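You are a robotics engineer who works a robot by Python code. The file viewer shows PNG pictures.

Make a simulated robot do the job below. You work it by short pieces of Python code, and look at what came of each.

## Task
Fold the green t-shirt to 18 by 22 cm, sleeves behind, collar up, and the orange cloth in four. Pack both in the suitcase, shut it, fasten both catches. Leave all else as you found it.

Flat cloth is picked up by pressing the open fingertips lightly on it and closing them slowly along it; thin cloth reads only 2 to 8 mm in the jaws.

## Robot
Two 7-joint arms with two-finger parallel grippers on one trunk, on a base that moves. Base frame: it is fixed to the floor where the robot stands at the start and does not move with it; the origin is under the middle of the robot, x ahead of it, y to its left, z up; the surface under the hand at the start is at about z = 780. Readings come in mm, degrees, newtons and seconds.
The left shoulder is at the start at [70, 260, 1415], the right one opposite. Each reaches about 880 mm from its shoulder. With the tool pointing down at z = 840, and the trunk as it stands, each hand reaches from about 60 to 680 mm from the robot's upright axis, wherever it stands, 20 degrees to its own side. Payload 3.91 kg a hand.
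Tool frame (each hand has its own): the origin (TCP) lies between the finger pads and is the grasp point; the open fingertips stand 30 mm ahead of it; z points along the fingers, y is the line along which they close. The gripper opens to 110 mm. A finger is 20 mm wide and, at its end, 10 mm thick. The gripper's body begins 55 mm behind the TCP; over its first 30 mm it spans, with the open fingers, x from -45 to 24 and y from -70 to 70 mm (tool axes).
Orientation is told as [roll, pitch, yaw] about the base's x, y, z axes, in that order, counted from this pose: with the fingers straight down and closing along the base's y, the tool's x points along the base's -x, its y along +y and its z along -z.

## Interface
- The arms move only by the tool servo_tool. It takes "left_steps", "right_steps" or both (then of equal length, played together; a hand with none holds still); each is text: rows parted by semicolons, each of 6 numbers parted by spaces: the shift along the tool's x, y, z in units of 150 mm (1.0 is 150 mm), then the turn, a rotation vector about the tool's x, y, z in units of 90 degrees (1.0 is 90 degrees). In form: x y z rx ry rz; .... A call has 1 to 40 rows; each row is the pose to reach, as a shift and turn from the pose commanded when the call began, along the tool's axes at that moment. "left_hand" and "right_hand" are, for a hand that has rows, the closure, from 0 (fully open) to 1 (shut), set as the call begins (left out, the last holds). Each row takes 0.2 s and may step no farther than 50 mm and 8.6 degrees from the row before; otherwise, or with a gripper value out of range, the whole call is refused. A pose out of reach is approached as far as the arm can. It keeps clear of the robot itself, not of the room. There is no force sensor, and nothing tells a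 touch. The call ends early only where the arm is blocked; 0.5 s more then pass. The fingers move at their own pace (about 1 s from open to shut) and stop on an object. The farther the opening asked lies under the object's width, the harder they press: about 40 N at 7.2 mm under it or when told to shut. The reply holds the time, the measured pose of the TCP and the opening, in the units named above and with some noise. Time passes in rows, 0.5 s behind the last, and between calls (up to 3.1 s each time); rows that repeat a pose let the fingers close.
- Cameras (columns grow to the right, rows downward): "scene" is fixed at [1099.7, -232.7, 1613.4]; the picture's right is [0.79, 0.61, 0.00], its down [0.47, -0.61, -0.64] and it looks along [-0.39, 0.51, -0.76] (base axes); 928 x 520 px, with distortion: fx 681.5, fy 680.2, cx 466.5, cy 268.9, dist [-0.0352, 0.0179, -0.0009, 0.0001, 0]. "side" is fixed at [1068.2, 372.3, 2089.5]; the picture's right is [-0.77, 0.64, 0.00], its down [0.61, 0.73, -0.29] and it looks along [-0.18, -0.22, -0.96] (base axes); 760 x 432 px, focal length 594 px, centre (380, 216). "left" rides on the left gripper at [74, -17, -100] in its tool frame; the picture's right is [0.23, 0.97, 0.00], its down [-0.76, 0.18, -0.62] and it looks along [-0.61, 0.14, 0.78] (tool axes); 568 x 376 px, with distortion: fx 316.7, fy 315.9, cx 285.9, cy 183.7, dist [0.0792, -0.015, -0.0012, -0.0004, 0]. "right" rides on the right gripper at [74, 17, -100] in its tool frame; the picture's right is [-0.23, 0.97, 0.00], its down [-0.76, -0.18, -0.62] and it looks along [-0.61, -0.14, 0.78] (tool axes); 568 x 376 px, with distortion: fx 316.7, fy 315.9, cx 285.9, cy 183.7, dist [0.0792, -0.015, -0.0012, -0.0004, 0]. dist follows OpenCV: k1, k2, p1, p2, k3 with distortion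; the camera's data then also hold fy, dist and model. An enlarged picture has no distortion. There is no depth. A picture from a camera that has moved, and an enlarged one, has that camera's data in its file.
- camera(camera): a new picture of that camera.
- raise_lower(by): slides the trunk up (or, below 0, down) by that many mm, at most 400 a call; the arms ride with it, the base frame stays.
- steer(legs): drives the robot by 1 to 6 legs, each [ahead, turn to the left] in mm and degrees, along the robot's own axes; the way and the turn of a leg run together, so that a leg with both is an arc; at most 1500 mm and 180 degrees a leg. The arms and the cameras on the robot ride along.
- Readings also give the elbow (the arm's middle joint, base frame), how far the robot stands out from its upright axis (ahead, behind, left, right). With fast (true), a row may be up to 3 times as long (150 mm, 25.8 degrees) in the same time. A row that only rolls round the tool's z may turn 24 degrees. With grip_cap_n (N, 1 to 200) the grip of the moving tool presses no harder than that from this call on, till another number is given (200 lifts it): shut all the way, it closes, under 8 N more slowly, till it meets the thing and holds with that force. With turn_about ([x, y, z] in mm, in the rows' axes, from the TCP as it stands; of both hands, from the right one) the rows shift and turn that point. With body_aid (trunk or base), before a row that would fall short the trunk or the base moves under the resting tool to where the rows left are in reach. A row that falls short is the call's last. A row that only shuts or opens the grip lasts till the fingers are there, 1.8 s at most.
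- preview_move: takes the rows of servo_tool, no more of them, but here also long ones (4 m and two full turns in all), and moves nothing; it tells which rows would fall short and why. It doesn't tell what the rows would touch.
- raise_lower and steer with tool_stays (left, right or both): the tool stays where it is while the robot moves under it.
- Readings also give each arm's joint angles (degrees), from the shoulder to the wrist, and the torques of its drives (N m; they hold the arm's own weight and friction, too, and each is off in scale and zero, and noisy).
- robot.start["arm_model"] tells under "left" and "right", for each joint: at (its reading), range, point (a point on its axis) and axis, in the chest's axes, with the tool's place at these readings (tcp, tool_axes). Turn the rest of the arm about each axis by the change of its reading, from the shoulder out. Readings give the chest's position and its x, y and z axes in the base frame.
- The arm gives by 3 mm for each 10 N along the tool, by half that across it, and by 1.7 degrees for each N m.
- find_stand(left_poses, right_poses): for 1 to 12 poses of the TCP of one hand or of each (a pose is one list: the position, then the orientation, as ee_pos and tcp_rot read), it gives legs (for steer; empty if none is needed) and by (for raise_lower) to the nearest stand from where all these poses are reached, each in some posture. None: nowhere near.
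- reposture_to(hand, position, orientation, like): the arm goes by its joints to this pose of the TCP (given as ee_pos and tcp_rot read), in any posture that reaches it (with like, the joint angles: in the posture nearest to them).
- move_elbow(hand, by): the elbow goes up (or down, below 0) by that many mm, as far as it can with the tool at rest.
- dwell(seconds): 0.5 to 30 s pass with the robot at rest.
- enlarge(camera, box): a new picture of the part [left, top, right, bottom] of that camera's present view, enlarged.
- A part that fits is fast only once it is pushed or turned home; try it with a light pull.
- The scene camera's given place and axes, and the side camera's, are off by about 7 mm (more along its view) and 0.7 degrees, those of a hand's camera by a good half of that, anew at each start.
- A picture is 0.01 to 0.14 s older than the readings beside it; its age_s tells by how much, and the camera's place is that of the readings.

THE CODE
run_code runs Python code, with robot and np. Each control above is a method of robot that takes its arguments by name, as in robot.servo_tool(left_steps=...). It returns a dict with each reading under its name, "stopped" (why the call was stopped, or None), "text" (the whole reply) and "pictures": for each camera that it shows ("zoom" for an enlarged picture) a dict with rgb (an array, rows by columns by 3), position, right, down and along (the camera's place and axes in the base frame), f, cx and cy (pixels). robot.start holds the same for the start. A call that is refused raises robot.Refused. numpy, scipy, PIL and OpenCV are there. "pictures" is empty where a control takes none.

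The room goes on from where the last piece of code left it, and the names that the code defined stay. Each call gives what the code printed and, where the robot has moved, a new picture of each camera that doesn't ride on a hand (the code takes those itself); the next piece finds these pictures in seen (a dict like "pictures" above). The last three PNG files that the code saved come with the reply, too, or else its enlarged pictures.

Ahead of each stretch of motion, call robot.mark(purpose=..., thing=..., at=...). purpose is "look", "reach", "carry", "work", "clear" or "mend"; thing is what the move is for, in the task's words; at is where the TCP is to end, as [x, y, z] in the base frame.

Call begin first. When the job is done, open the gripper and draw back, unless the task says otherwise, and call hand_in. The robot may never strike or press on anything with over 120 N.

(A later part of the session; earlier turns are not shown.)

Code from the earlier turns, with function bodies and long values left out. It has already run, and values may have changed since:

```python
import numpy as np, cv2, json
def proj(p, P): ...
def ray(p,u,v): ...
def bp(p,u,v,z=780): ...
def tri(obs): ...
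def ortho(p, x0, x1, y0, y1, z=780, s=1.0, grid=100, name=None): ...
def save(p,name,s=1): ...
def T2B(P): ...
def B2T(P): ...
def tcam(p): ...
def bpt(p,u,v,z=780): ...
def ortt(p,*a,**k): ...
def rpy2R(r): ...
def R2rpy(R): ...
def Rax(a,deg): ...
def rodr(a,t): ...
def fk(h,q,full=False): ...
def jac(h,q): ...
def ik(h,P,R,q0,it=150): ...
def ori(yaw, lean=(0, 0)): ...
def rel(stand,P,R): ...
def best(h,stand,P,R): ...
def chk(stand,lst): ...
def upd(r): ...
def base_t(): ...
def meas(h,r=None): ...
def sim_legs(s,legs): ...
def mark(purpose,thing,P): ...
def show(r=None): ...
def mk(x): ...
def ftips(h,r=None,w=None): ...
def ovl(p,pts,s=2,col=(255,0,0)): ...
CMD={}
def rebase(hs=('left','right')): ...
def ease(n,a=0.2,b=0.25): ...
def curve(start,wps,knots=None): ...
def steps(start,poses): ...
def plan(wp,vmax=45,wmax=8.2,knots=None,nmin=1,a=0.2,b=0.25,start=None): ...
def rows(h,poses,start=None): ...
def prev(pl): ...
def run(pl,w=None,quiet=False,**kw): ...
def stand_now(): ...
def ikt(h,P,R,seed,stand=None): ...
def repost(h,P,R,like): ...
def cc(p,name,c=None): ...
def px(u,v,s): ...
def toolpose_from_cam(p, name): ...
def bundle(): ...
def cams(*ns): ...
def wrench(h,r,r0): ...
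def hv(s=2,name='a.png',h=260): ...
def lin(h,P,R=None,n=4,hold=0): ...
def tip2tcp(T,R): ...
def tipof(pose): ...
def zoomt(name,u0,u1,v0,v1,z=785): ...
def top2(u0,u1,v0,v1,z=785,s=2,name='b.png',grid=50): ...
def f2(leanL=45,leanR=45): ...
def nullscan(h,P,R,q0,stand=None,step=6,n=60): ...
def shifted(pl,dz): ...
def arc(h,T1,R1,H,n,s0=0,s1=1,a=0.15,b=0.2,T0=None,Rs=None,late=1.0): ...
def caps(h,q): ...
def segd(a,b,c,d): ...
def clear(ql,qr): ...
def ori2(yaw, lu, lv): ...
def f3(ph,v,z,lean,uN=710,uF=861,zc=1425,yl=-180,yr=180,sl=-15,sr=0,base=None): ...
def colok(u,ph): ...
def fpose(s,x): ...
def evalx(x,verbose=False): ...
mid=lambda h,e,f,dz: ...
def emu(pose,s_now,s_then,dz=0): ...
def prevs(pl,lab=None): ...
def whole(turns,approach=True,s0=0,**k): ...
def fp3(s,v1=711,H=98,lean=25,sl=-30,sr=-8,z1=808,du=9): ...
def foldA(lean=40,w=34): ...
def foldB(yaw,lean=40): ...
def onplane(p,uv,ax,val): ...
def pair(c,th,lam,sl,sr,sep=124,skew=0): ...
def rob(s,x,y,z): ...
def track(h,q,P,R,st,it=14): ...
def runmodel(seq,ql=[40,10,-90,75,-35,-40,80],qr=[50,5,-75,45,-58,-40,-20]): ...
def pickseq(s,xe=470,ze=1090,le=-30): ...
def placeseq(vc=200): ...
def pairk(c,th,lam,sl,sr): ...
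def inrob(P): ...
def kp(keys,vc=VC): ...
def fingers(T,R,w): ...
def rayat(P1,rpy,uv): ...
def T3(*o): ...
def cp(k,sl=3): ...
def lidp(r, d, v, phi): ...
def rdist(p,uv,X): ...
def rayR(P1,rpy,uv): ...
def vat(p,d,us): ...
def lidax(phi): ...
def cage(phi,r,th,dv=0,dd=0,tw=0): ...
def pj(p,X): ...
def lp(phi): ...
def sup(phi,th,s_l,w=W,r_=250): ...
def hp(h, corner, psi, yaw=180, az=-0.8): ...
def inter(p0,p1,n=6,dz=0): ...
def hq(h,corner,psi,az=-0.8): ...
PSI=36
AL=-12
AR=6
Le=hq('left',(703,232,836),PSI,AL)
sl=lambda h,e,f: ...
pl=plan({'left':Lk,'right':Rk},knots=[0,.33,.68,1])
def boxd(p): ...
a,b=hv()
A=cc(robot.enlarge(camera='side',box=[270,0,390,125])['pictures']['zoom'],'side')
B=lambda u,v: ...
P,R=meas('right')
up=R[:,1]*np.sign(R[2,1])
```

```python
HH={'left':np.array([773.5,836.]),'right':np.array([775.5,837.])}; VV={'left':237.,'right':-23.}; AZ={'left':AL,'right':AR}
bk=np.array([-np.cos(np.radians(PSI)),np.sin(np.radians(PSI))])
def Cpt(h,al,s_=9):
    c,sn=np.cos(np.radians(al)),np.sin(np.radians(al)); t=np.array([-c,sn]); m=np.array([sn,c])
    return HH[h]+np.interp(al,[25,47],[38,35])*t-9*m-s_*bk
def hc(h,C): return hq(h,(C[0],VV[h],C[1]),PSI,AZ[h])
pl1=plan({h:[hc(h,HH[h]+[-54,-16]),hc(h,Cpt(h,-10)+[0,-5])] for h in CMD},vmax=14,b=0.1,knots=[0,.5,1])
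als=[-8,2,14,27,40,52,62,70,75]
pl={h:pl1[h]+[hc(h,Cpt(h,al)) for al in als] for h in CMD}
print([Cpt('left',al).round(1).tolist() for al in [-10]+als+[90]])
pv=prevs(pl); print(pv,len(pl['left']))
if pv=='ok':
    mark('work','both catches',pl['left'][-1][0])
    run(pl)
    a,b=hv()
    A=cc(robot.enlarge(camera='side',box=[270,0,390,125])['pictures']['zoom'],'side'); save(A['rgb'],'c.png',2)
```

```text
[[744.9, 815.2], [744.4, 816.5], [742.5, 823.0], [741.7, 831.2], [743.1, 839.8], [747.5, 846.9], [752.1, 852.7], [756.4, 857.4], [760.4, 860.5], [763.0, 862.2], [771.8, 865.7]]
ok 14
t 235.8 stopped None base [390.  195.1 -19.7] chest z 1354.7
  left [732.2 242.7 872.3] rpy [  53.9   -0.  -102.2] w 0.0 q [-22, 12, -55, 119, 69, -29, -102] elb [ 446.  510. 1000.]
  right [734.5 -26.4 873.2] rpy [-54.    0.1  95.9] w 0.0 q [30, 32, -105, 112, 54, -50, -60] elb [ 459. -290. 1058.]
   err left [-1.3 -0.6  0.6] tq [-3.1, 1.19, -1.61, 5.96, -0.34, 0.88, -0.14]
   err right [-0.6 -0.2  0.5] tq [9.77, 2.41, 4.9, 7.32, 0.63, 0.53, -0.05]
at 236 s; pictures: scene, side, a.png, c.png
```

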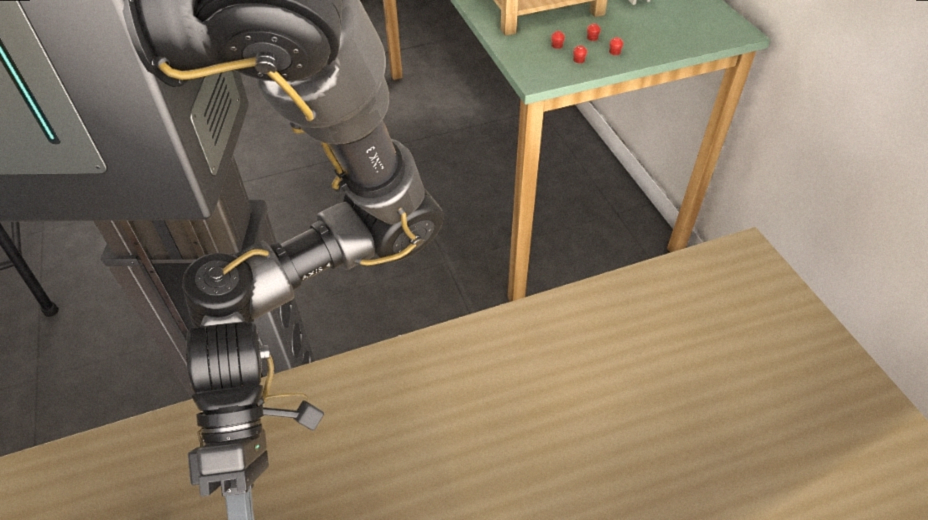

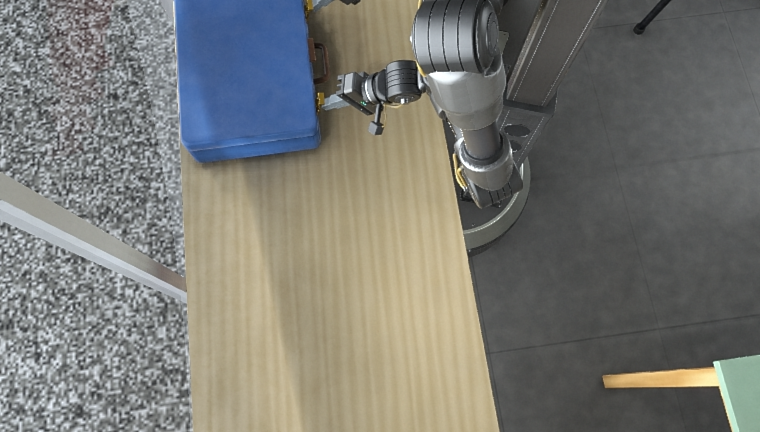

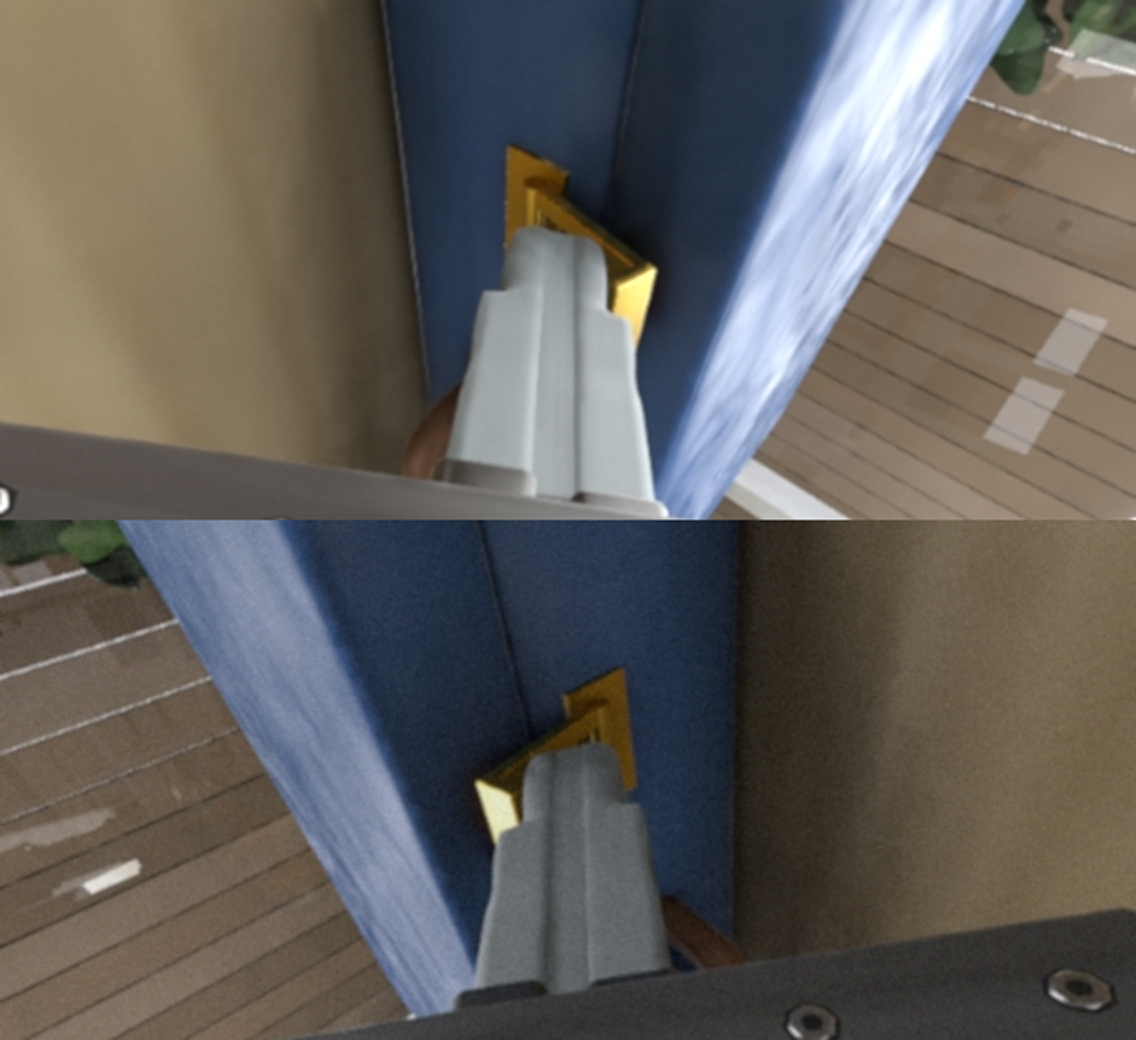

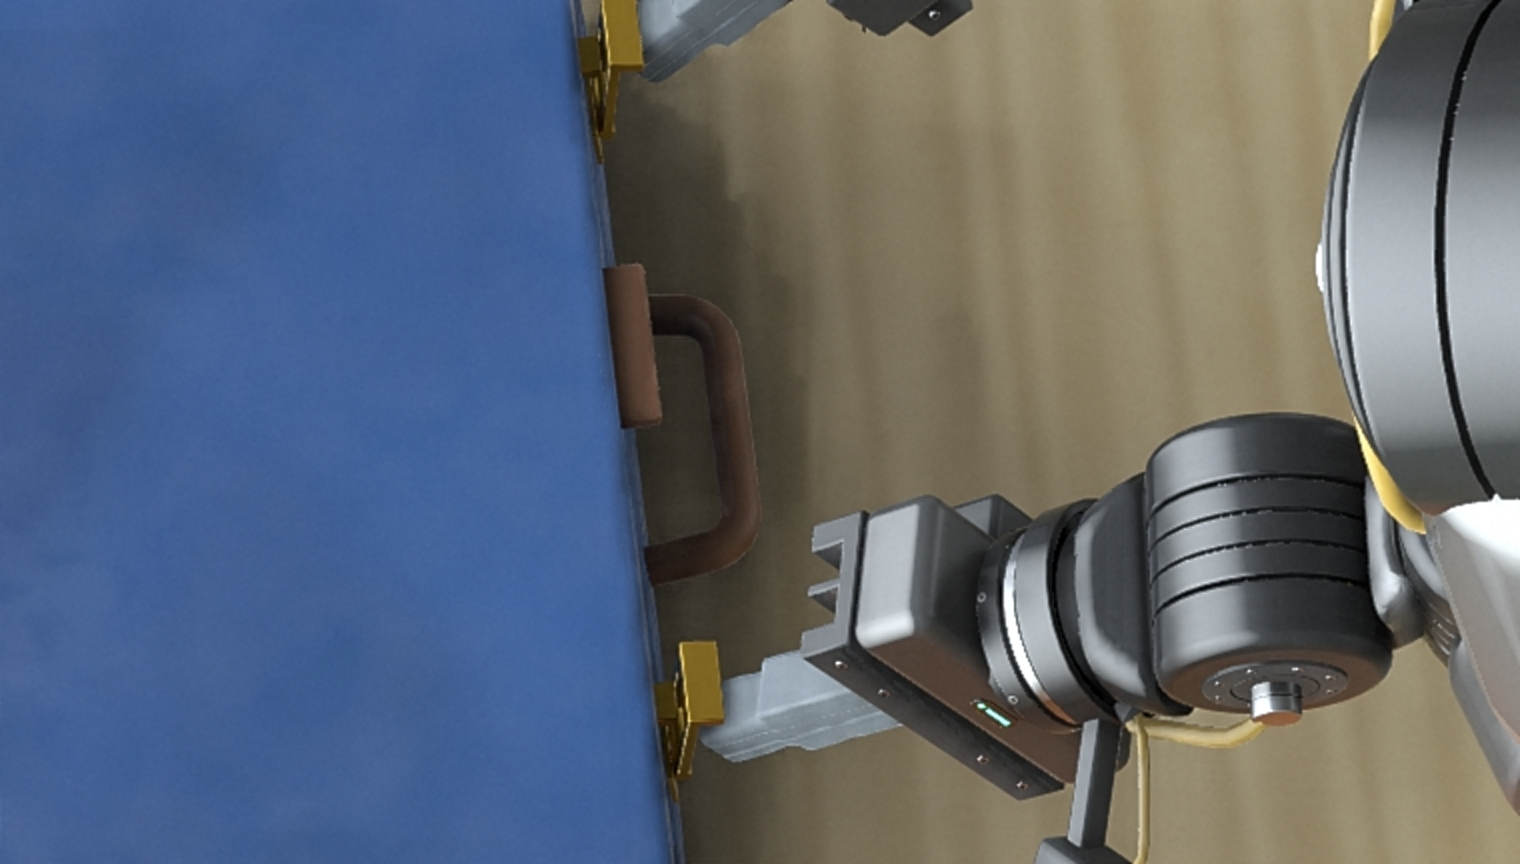

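```python
def pr(h): 
    c=Cpt(h,90); return [hc(h,Cpt(h,81)),hc(h,Cpt(h,87)),hc(h,c+[1,0.3]),hc(h,c+[2.5,0.5])]
L4=pr('left'); R4=pr('right')
pl={'left':L4+[L4[-1]]+[hc('left',Cpt('left',90)+[0.3,0])]*3,'right':[CMD['right']]*4+R4}
pv=prevs(pl); print(pv)
if pv=='ok':
    run(pl)
    a,b=hv()
    A=cc(robot.enlarge(camera='side',box=[270,0,390,125])['pictures']['zoom'],'side'); save(A['rgb'],'c.png',2)
```

```text
ok
t 237.8 stopped None base [390.  195.1 -19.7] chest z 1354.7
  left [740.9 242.3 875.9] rpy [  54.     0.  -102.1] w 0.0 q [-21, 12, -54, 119, 68, -30, -103] elb [450. 508. 998.]
  right [744.1 -27.7 876.5] rpy [-53.8   0.2  95.8] w 0.0 q [31, 32, -104, 112, 52, -51, -58] elb [ 465. -292. 1061.]
   err left [-1.7 -0.9  0.6] tq [-3.15, 1.13, -1.52, 7.0, -0.4, 0.71, -0.03]
   err right [-2.2 -1.6 -0.3] tq [11.42, 0.88, 5.24, 7.31, 0.91, 1.17, 0.01]
at 238 s; pictures: scene, side, a.png, c.png
```

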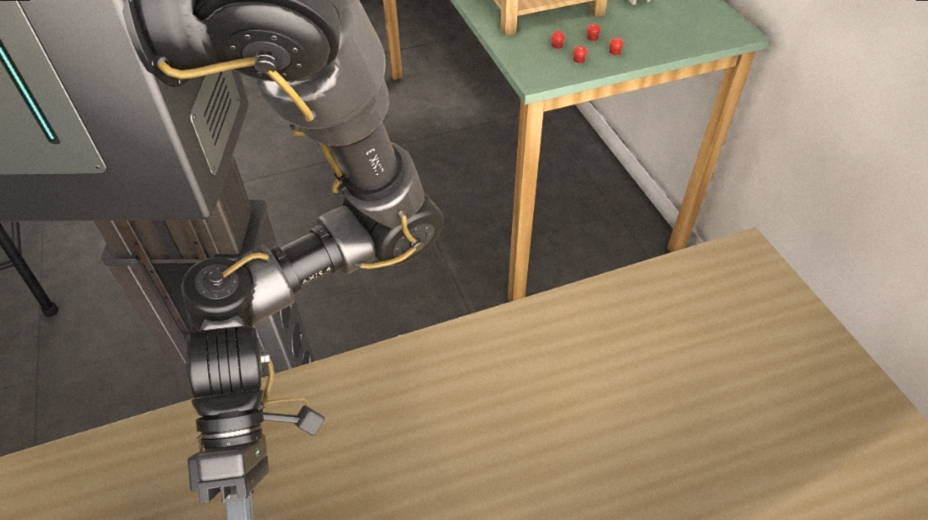

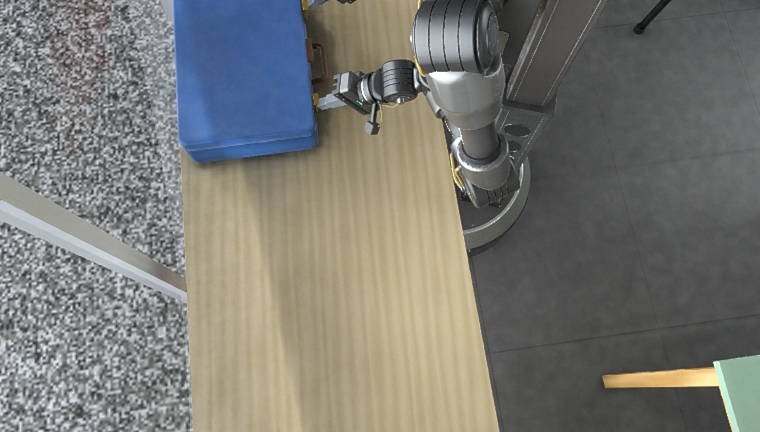

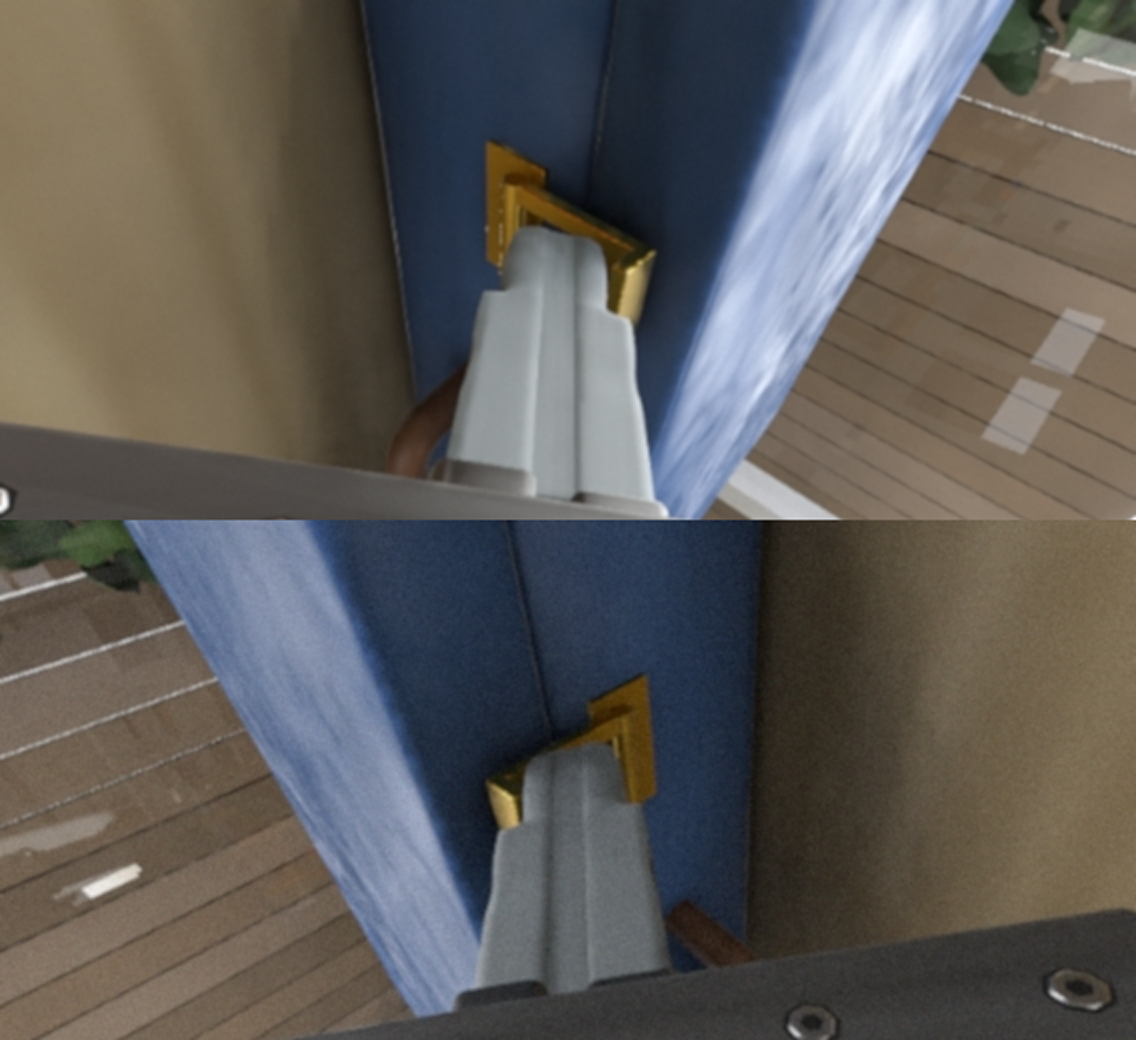

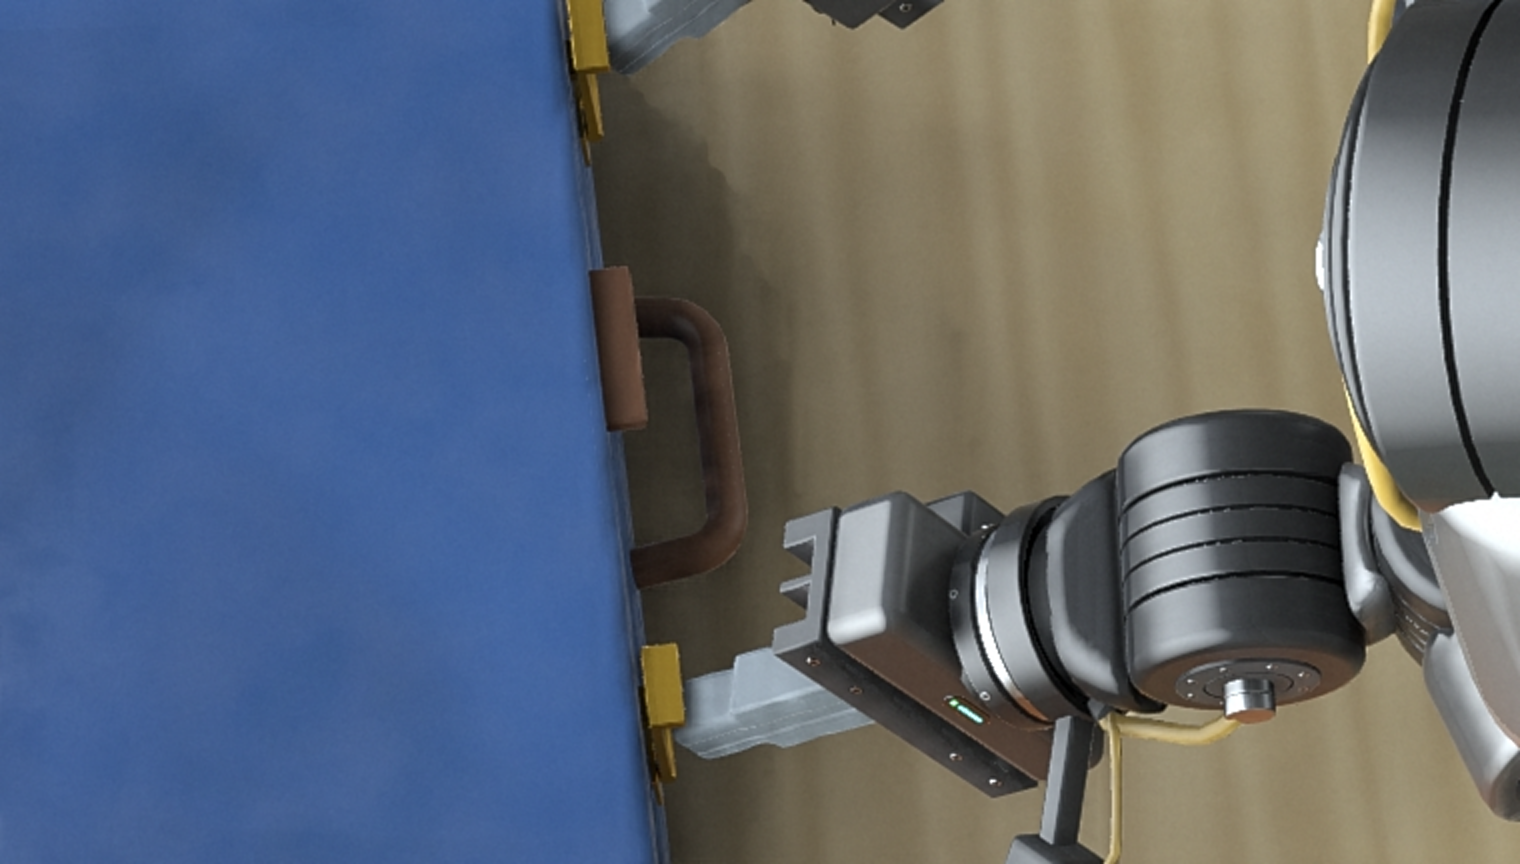

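```python
pl={h:[hc(h,Cpt(h,90)+d) for d in ([-2,-1],[-9,-3],[-20,-4],[-30,-3],[-35,-2])] for h in CMD}
pv=prevs(pl); print(pv)
if pv=='ok':
    mark('clear','both catches',pl['left'][-1][0])
    run(pl)
    a,b=cams('left','right')
    Za=cc(robot.enlarge(camera='left',box=[230,40,400,153])['pictures']['zoom'],'left')
    Zb=cc(robot.enlarge(camera='right',box=[170,50,340,163])['pictures']['zoom'],'right')
    save(np.vstack([Za['rgb'],Zb['rgb']]),'a.png',2)
    A=cc(robot.enlarge(camera='side',box=[290,85,345,120])['pictures']['zoom'],'side')
    A2=cc(robot.enlarge(camera='side',box=[280,0,335,32])['pictures']['zoom'],'side')
    save(np.vstack([A2['rgb'],A['rgb']]),'c.png',1.3)
```

```text
ok
t 239.2 stopped None base [390.  195.1 -19.7] chest z 1355.5
  left [705.9 242.8 873. ] rpy [  53.9   -0.  -102.1] w 0.0 q [-25, 11, -56, 119, 69, -25, -103] elb [ 424.  511. 1007.]
  right [708.3 -26.8 874.4] rpy [-54.    0.1  95.9] w 0.0 q [27, 33, -106, 115, 60, -48, -66] elb [ 440. -289. 1053.]
   err left [-1.4 -0.5 -0.3] tq [-3.82, 0.53, -2.14, 6.7, -0.37, 0.64, -0.08]
   err right [-0.5 -0.7  0.1] tq [8.35, 2.48, 3.62, 6.44, 0.62, 0.57, -0.13]
at 239 s; pictures: scene, side, a.png, c.png
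```

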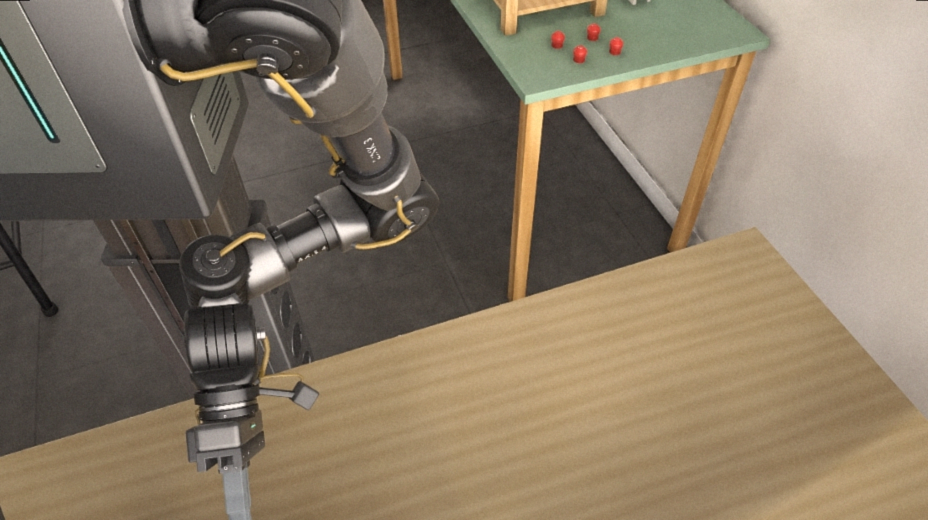

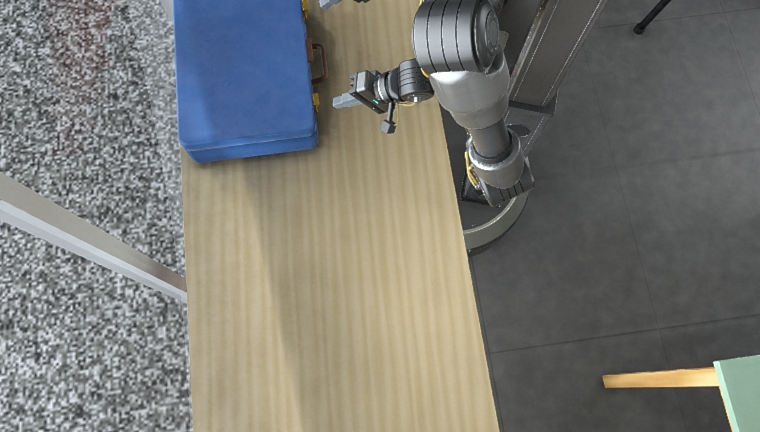

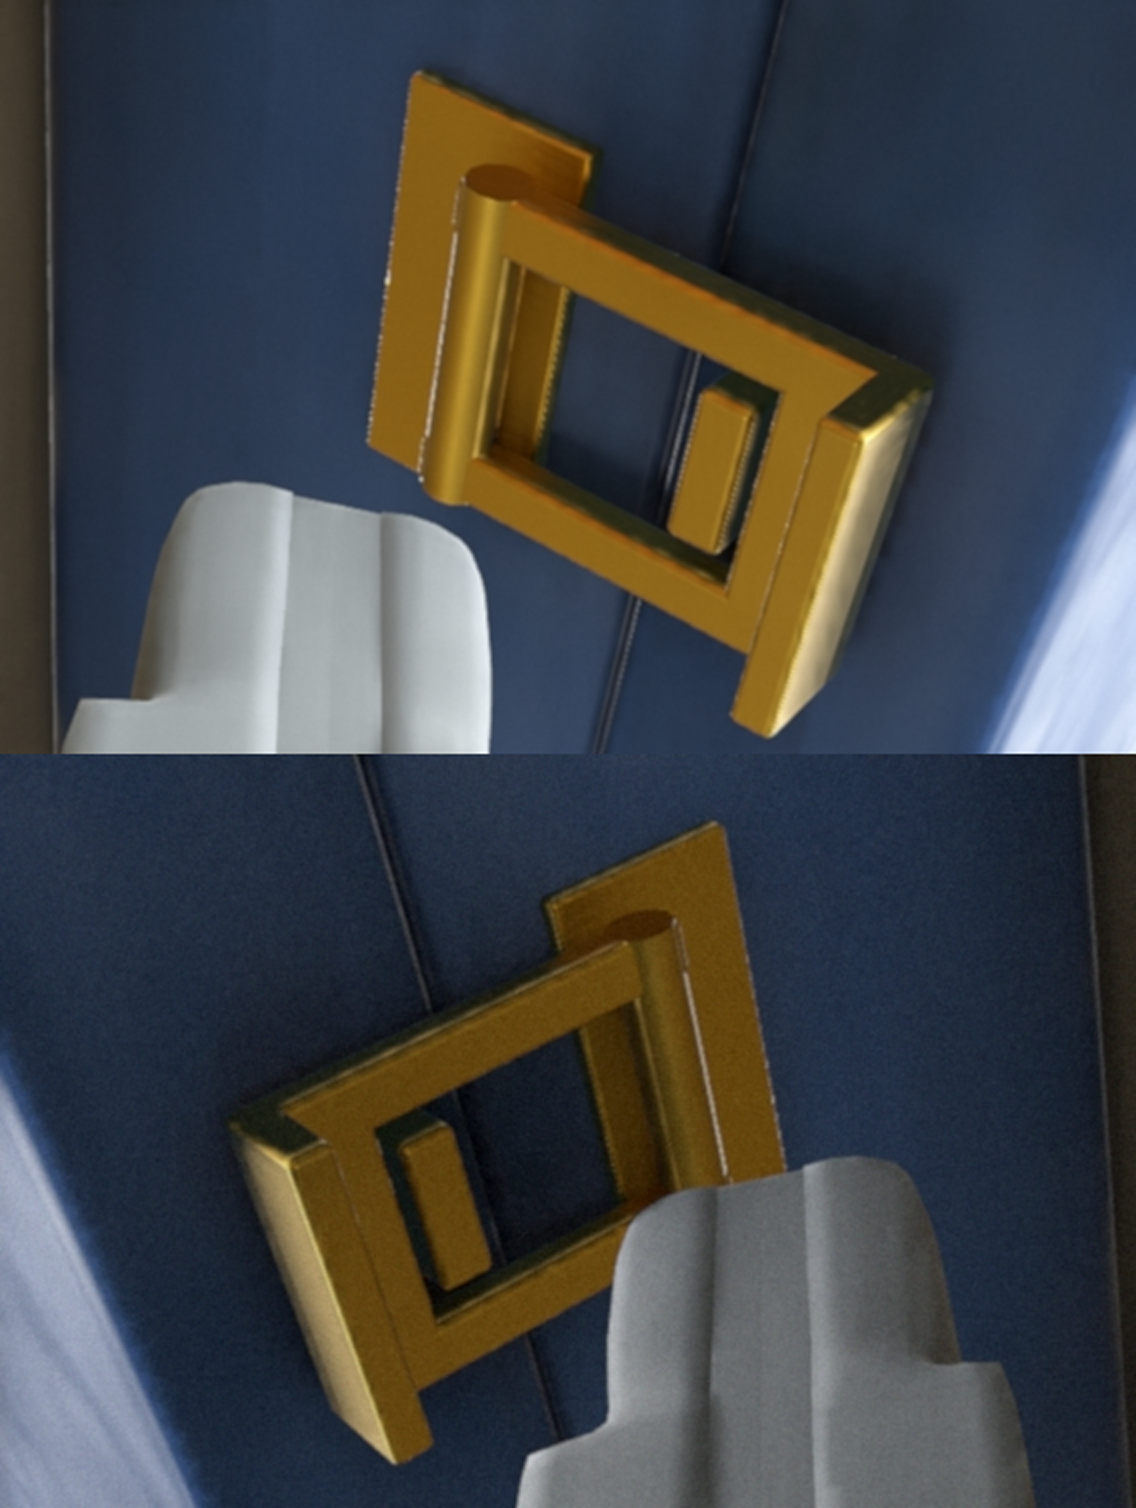

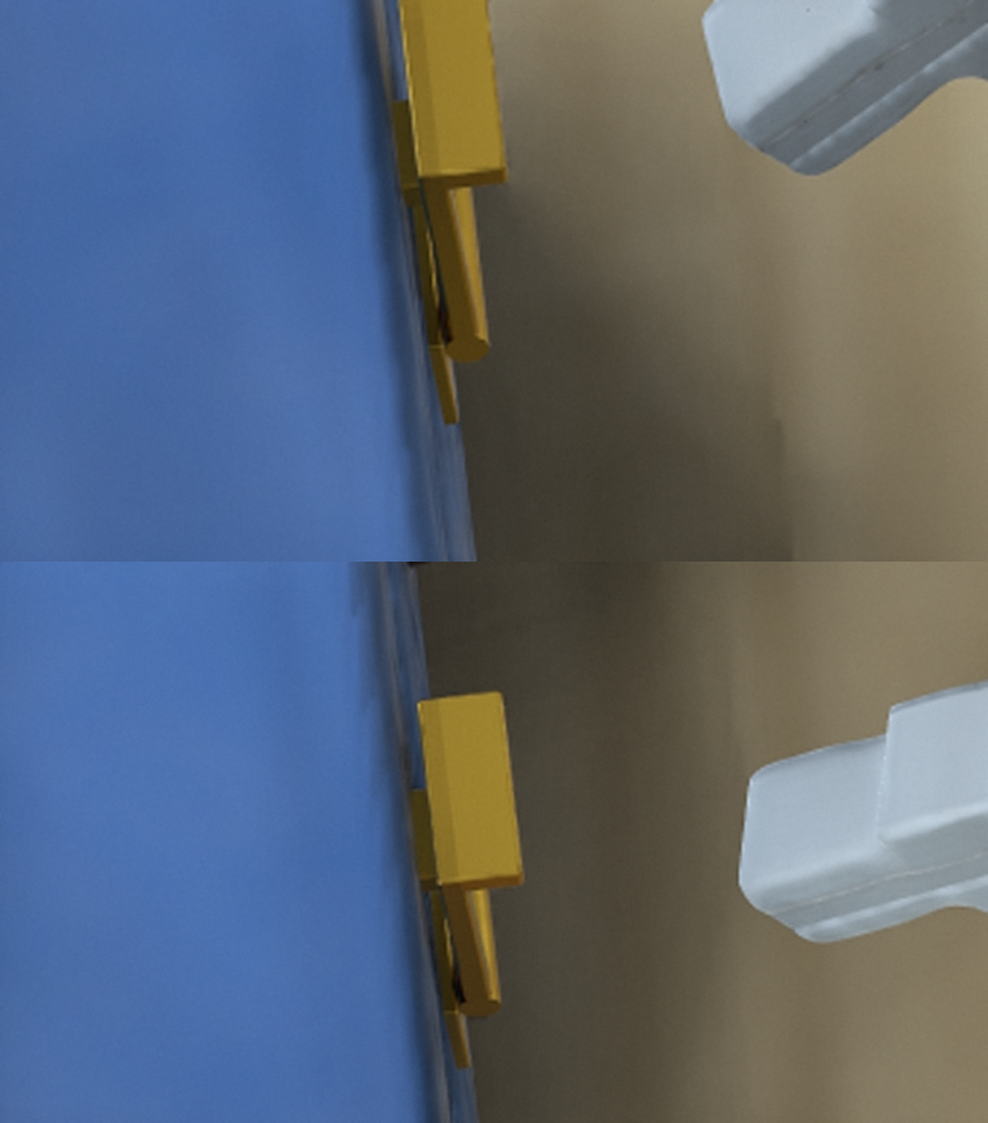

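```python
def ang(p,uv0,uv1,v):
    q=tcam(p); o=[]
    for uv in (uv0,uv1):
        d=ray(q,*uv); o.append(q['position']+d*(v-q['position'][1])/d[1])
    return np.round(o[0],1),np.round(o[1],1),round(np.degrees(np.arctan2(o[1][2]-o[0][2],-(o[1][0]-o[0][0]))),1)
H=Za['rgb'].shape[0]*2
print('L bar',ang(Za,px(520,202,2),px(875,373,2),246)); print('L bar2',ang(Za,px(470,504,2),px(748,652,2),216))
print('L plate',ang(Za,px(418,73,2),px(590,155,2),250))
print('L peg',ang(Za,px(706,388,2),px(752,410,2),238),'win',ang(Za,px(508,260,2),px(780,392,2),241))
print('R bar',ang(Zb,px(628,942-H,2),px(283,1112-H,2),-31)); print('R plate',ang(Zb,px(717,824-H,2),px(550,903-H,2),-35))
print('R peg',ang(Zb,px(447,1123-H,2),px(403,1146-H,2),-23.5),'win',ang(Zb,px(637,1000-H,2),px(374,1130-H,2),-26))
h2=A2['rgb'].shape[0]*1.3
print('side L',ang(A,px(480,1003-h2,1.3),px(452,890-h2,1.3),243),'plate',ang(A,px(463,1066-h2,1.3),px(453,1012-h2,1.3),247))
print('side R',ang(A2,px(468,345,1.3),px(440,190,1.3),-5),'plate',ang(A2,px(452,422,1.3),px(437,348,1.3),-1))
```

```text
L bar (array([777.6, 246. , 838.3]), array([777.7, 246. , 871.4]), np.float64(90.1))
L bar2 (array([777.8, 216. , 838.2]), array([778.3, 216. , 867.9]), np.float64(91.0))
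L plate (array([781.8, 250. , 824.2]), array([781.6, 250. , 841.7]), np.float64(89.3))
L peg (array([778. , 238. , 858.1]), array([778.1, 238. , 862.4]), np.float64(91.7)) win (array([777.2, 241. , 838.3]), array([777.5, 241. , 864.5]), np.float64(90.8))
R bar (array([776.8, -31. , 838.9]), array([776.5, -31. , 872.5]), np.float64(89.4))
R plate (array([781.1, -35. , 825.5]), array([781., -35., 843.]), np.float64(89.7))
R peg (array([777. , -23.5, 859.2]), array([776.9, -23.5, 863.6]), np.float64(88.4)) win (array([776.6, -26. , 839.4]), array([776.8, -26. , 865.6]), np.float64(90.3))
side L (array([778.6, 243. , 839.4]), array([778.9, 243. , 874.6]), np.float64(90.5)) plate (array([782.7, 247. , 828.1]), array([782.3, 247. , 845.4]), np.float64(88.7))
side R (array([780.4,  -5. , 844.9]), array([780. ,  -5. , 879.5]), np.float64(89.3)) plate (array([784.4,  -1. , 833.5]), array([784.4,  -1. , 850.6]), np.float64(89.9))
at 239 s; pictures: none, as the robot has not moved
```

```python
pl=plan({'left':[hq('left',(668,290,912),40,-22)],'right':[hq('right',(660,-65,912),40,10)]},vmax=30)
pv=prevs(pl); print(pv,len(pl['left']))
if pv=='ok':
    mark('clear','suitcase',pl['left'][-1][0])
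    run(pl,w=110,grip_cap_n=200)
    a,b=hv()
    A=cc(robot.enlarge(camera='side',box=[160,0,400,180])['pictures']['zoom'],'side'); save(A['rgb'],'c.png',2)
```

```text
ok 5
t 240.8 stopped None base [390.1 195.2 -19.7] chest z 1355.4
  left [639.2 301.1 924. ] rpy [  50.2    0.1 -112.1] w 109.8 q [-37, 23, -62, 138, 69, -24, -112] elb [ 394.  604. 1060.]
  right [630.4 -70.7 924. ] rpy [-50.2   0.  100. ] w 109.6 q [24, 46, -110, 134, 65, -46, -78] elb [ 380. -346. 1093.]
   err left [-1.5  0.   0.4] tq [-7.7, 2.34, -2.3, 6.24, -0.72, 0.55, -0.04]
   err right [-0.6 -0.5  0.4] tq [5.54, 6.23, 2.66, 7.47, 0.32, 0.7, -0.02]
at 241 s; pictures: scene, side, a.png, c.png
```

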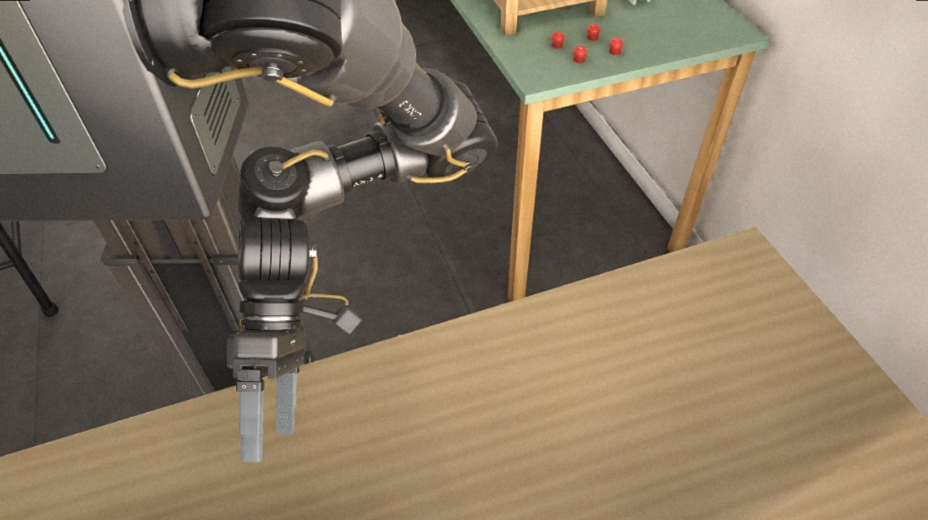

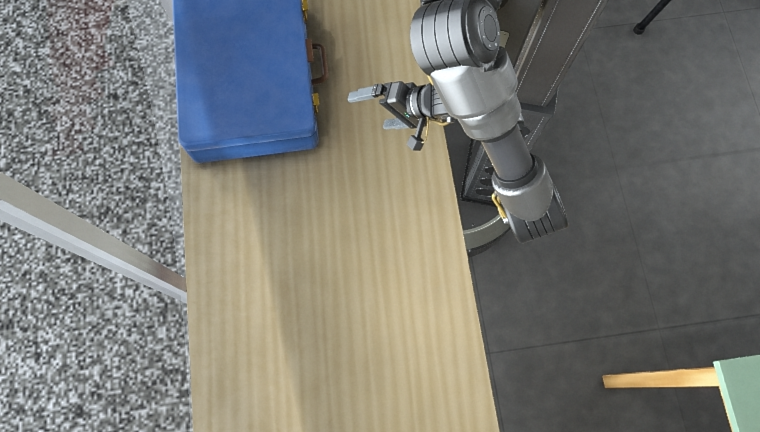

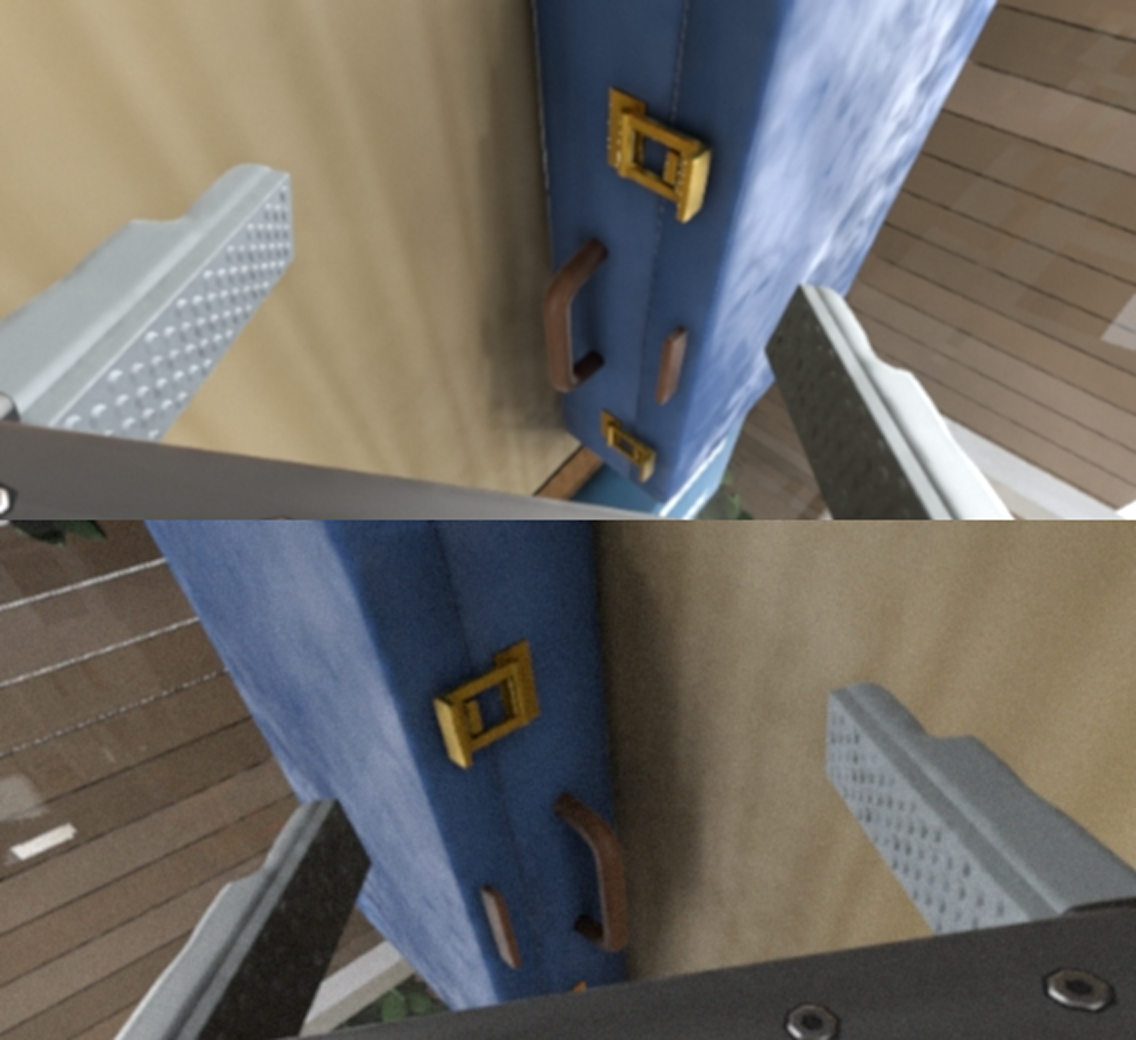

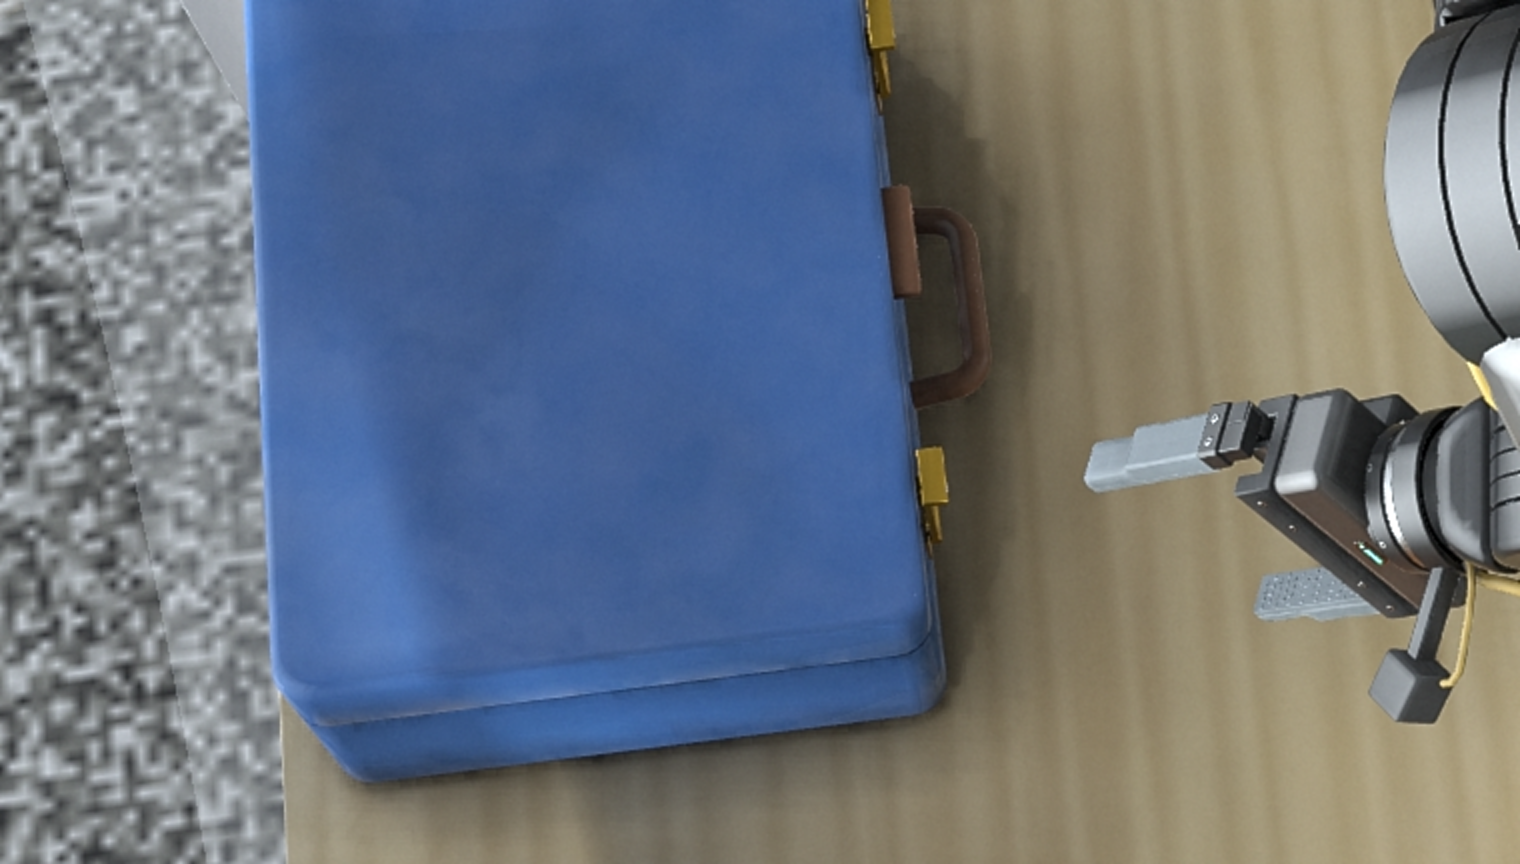

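Request:
hand_in()

```text
Handed in.
```

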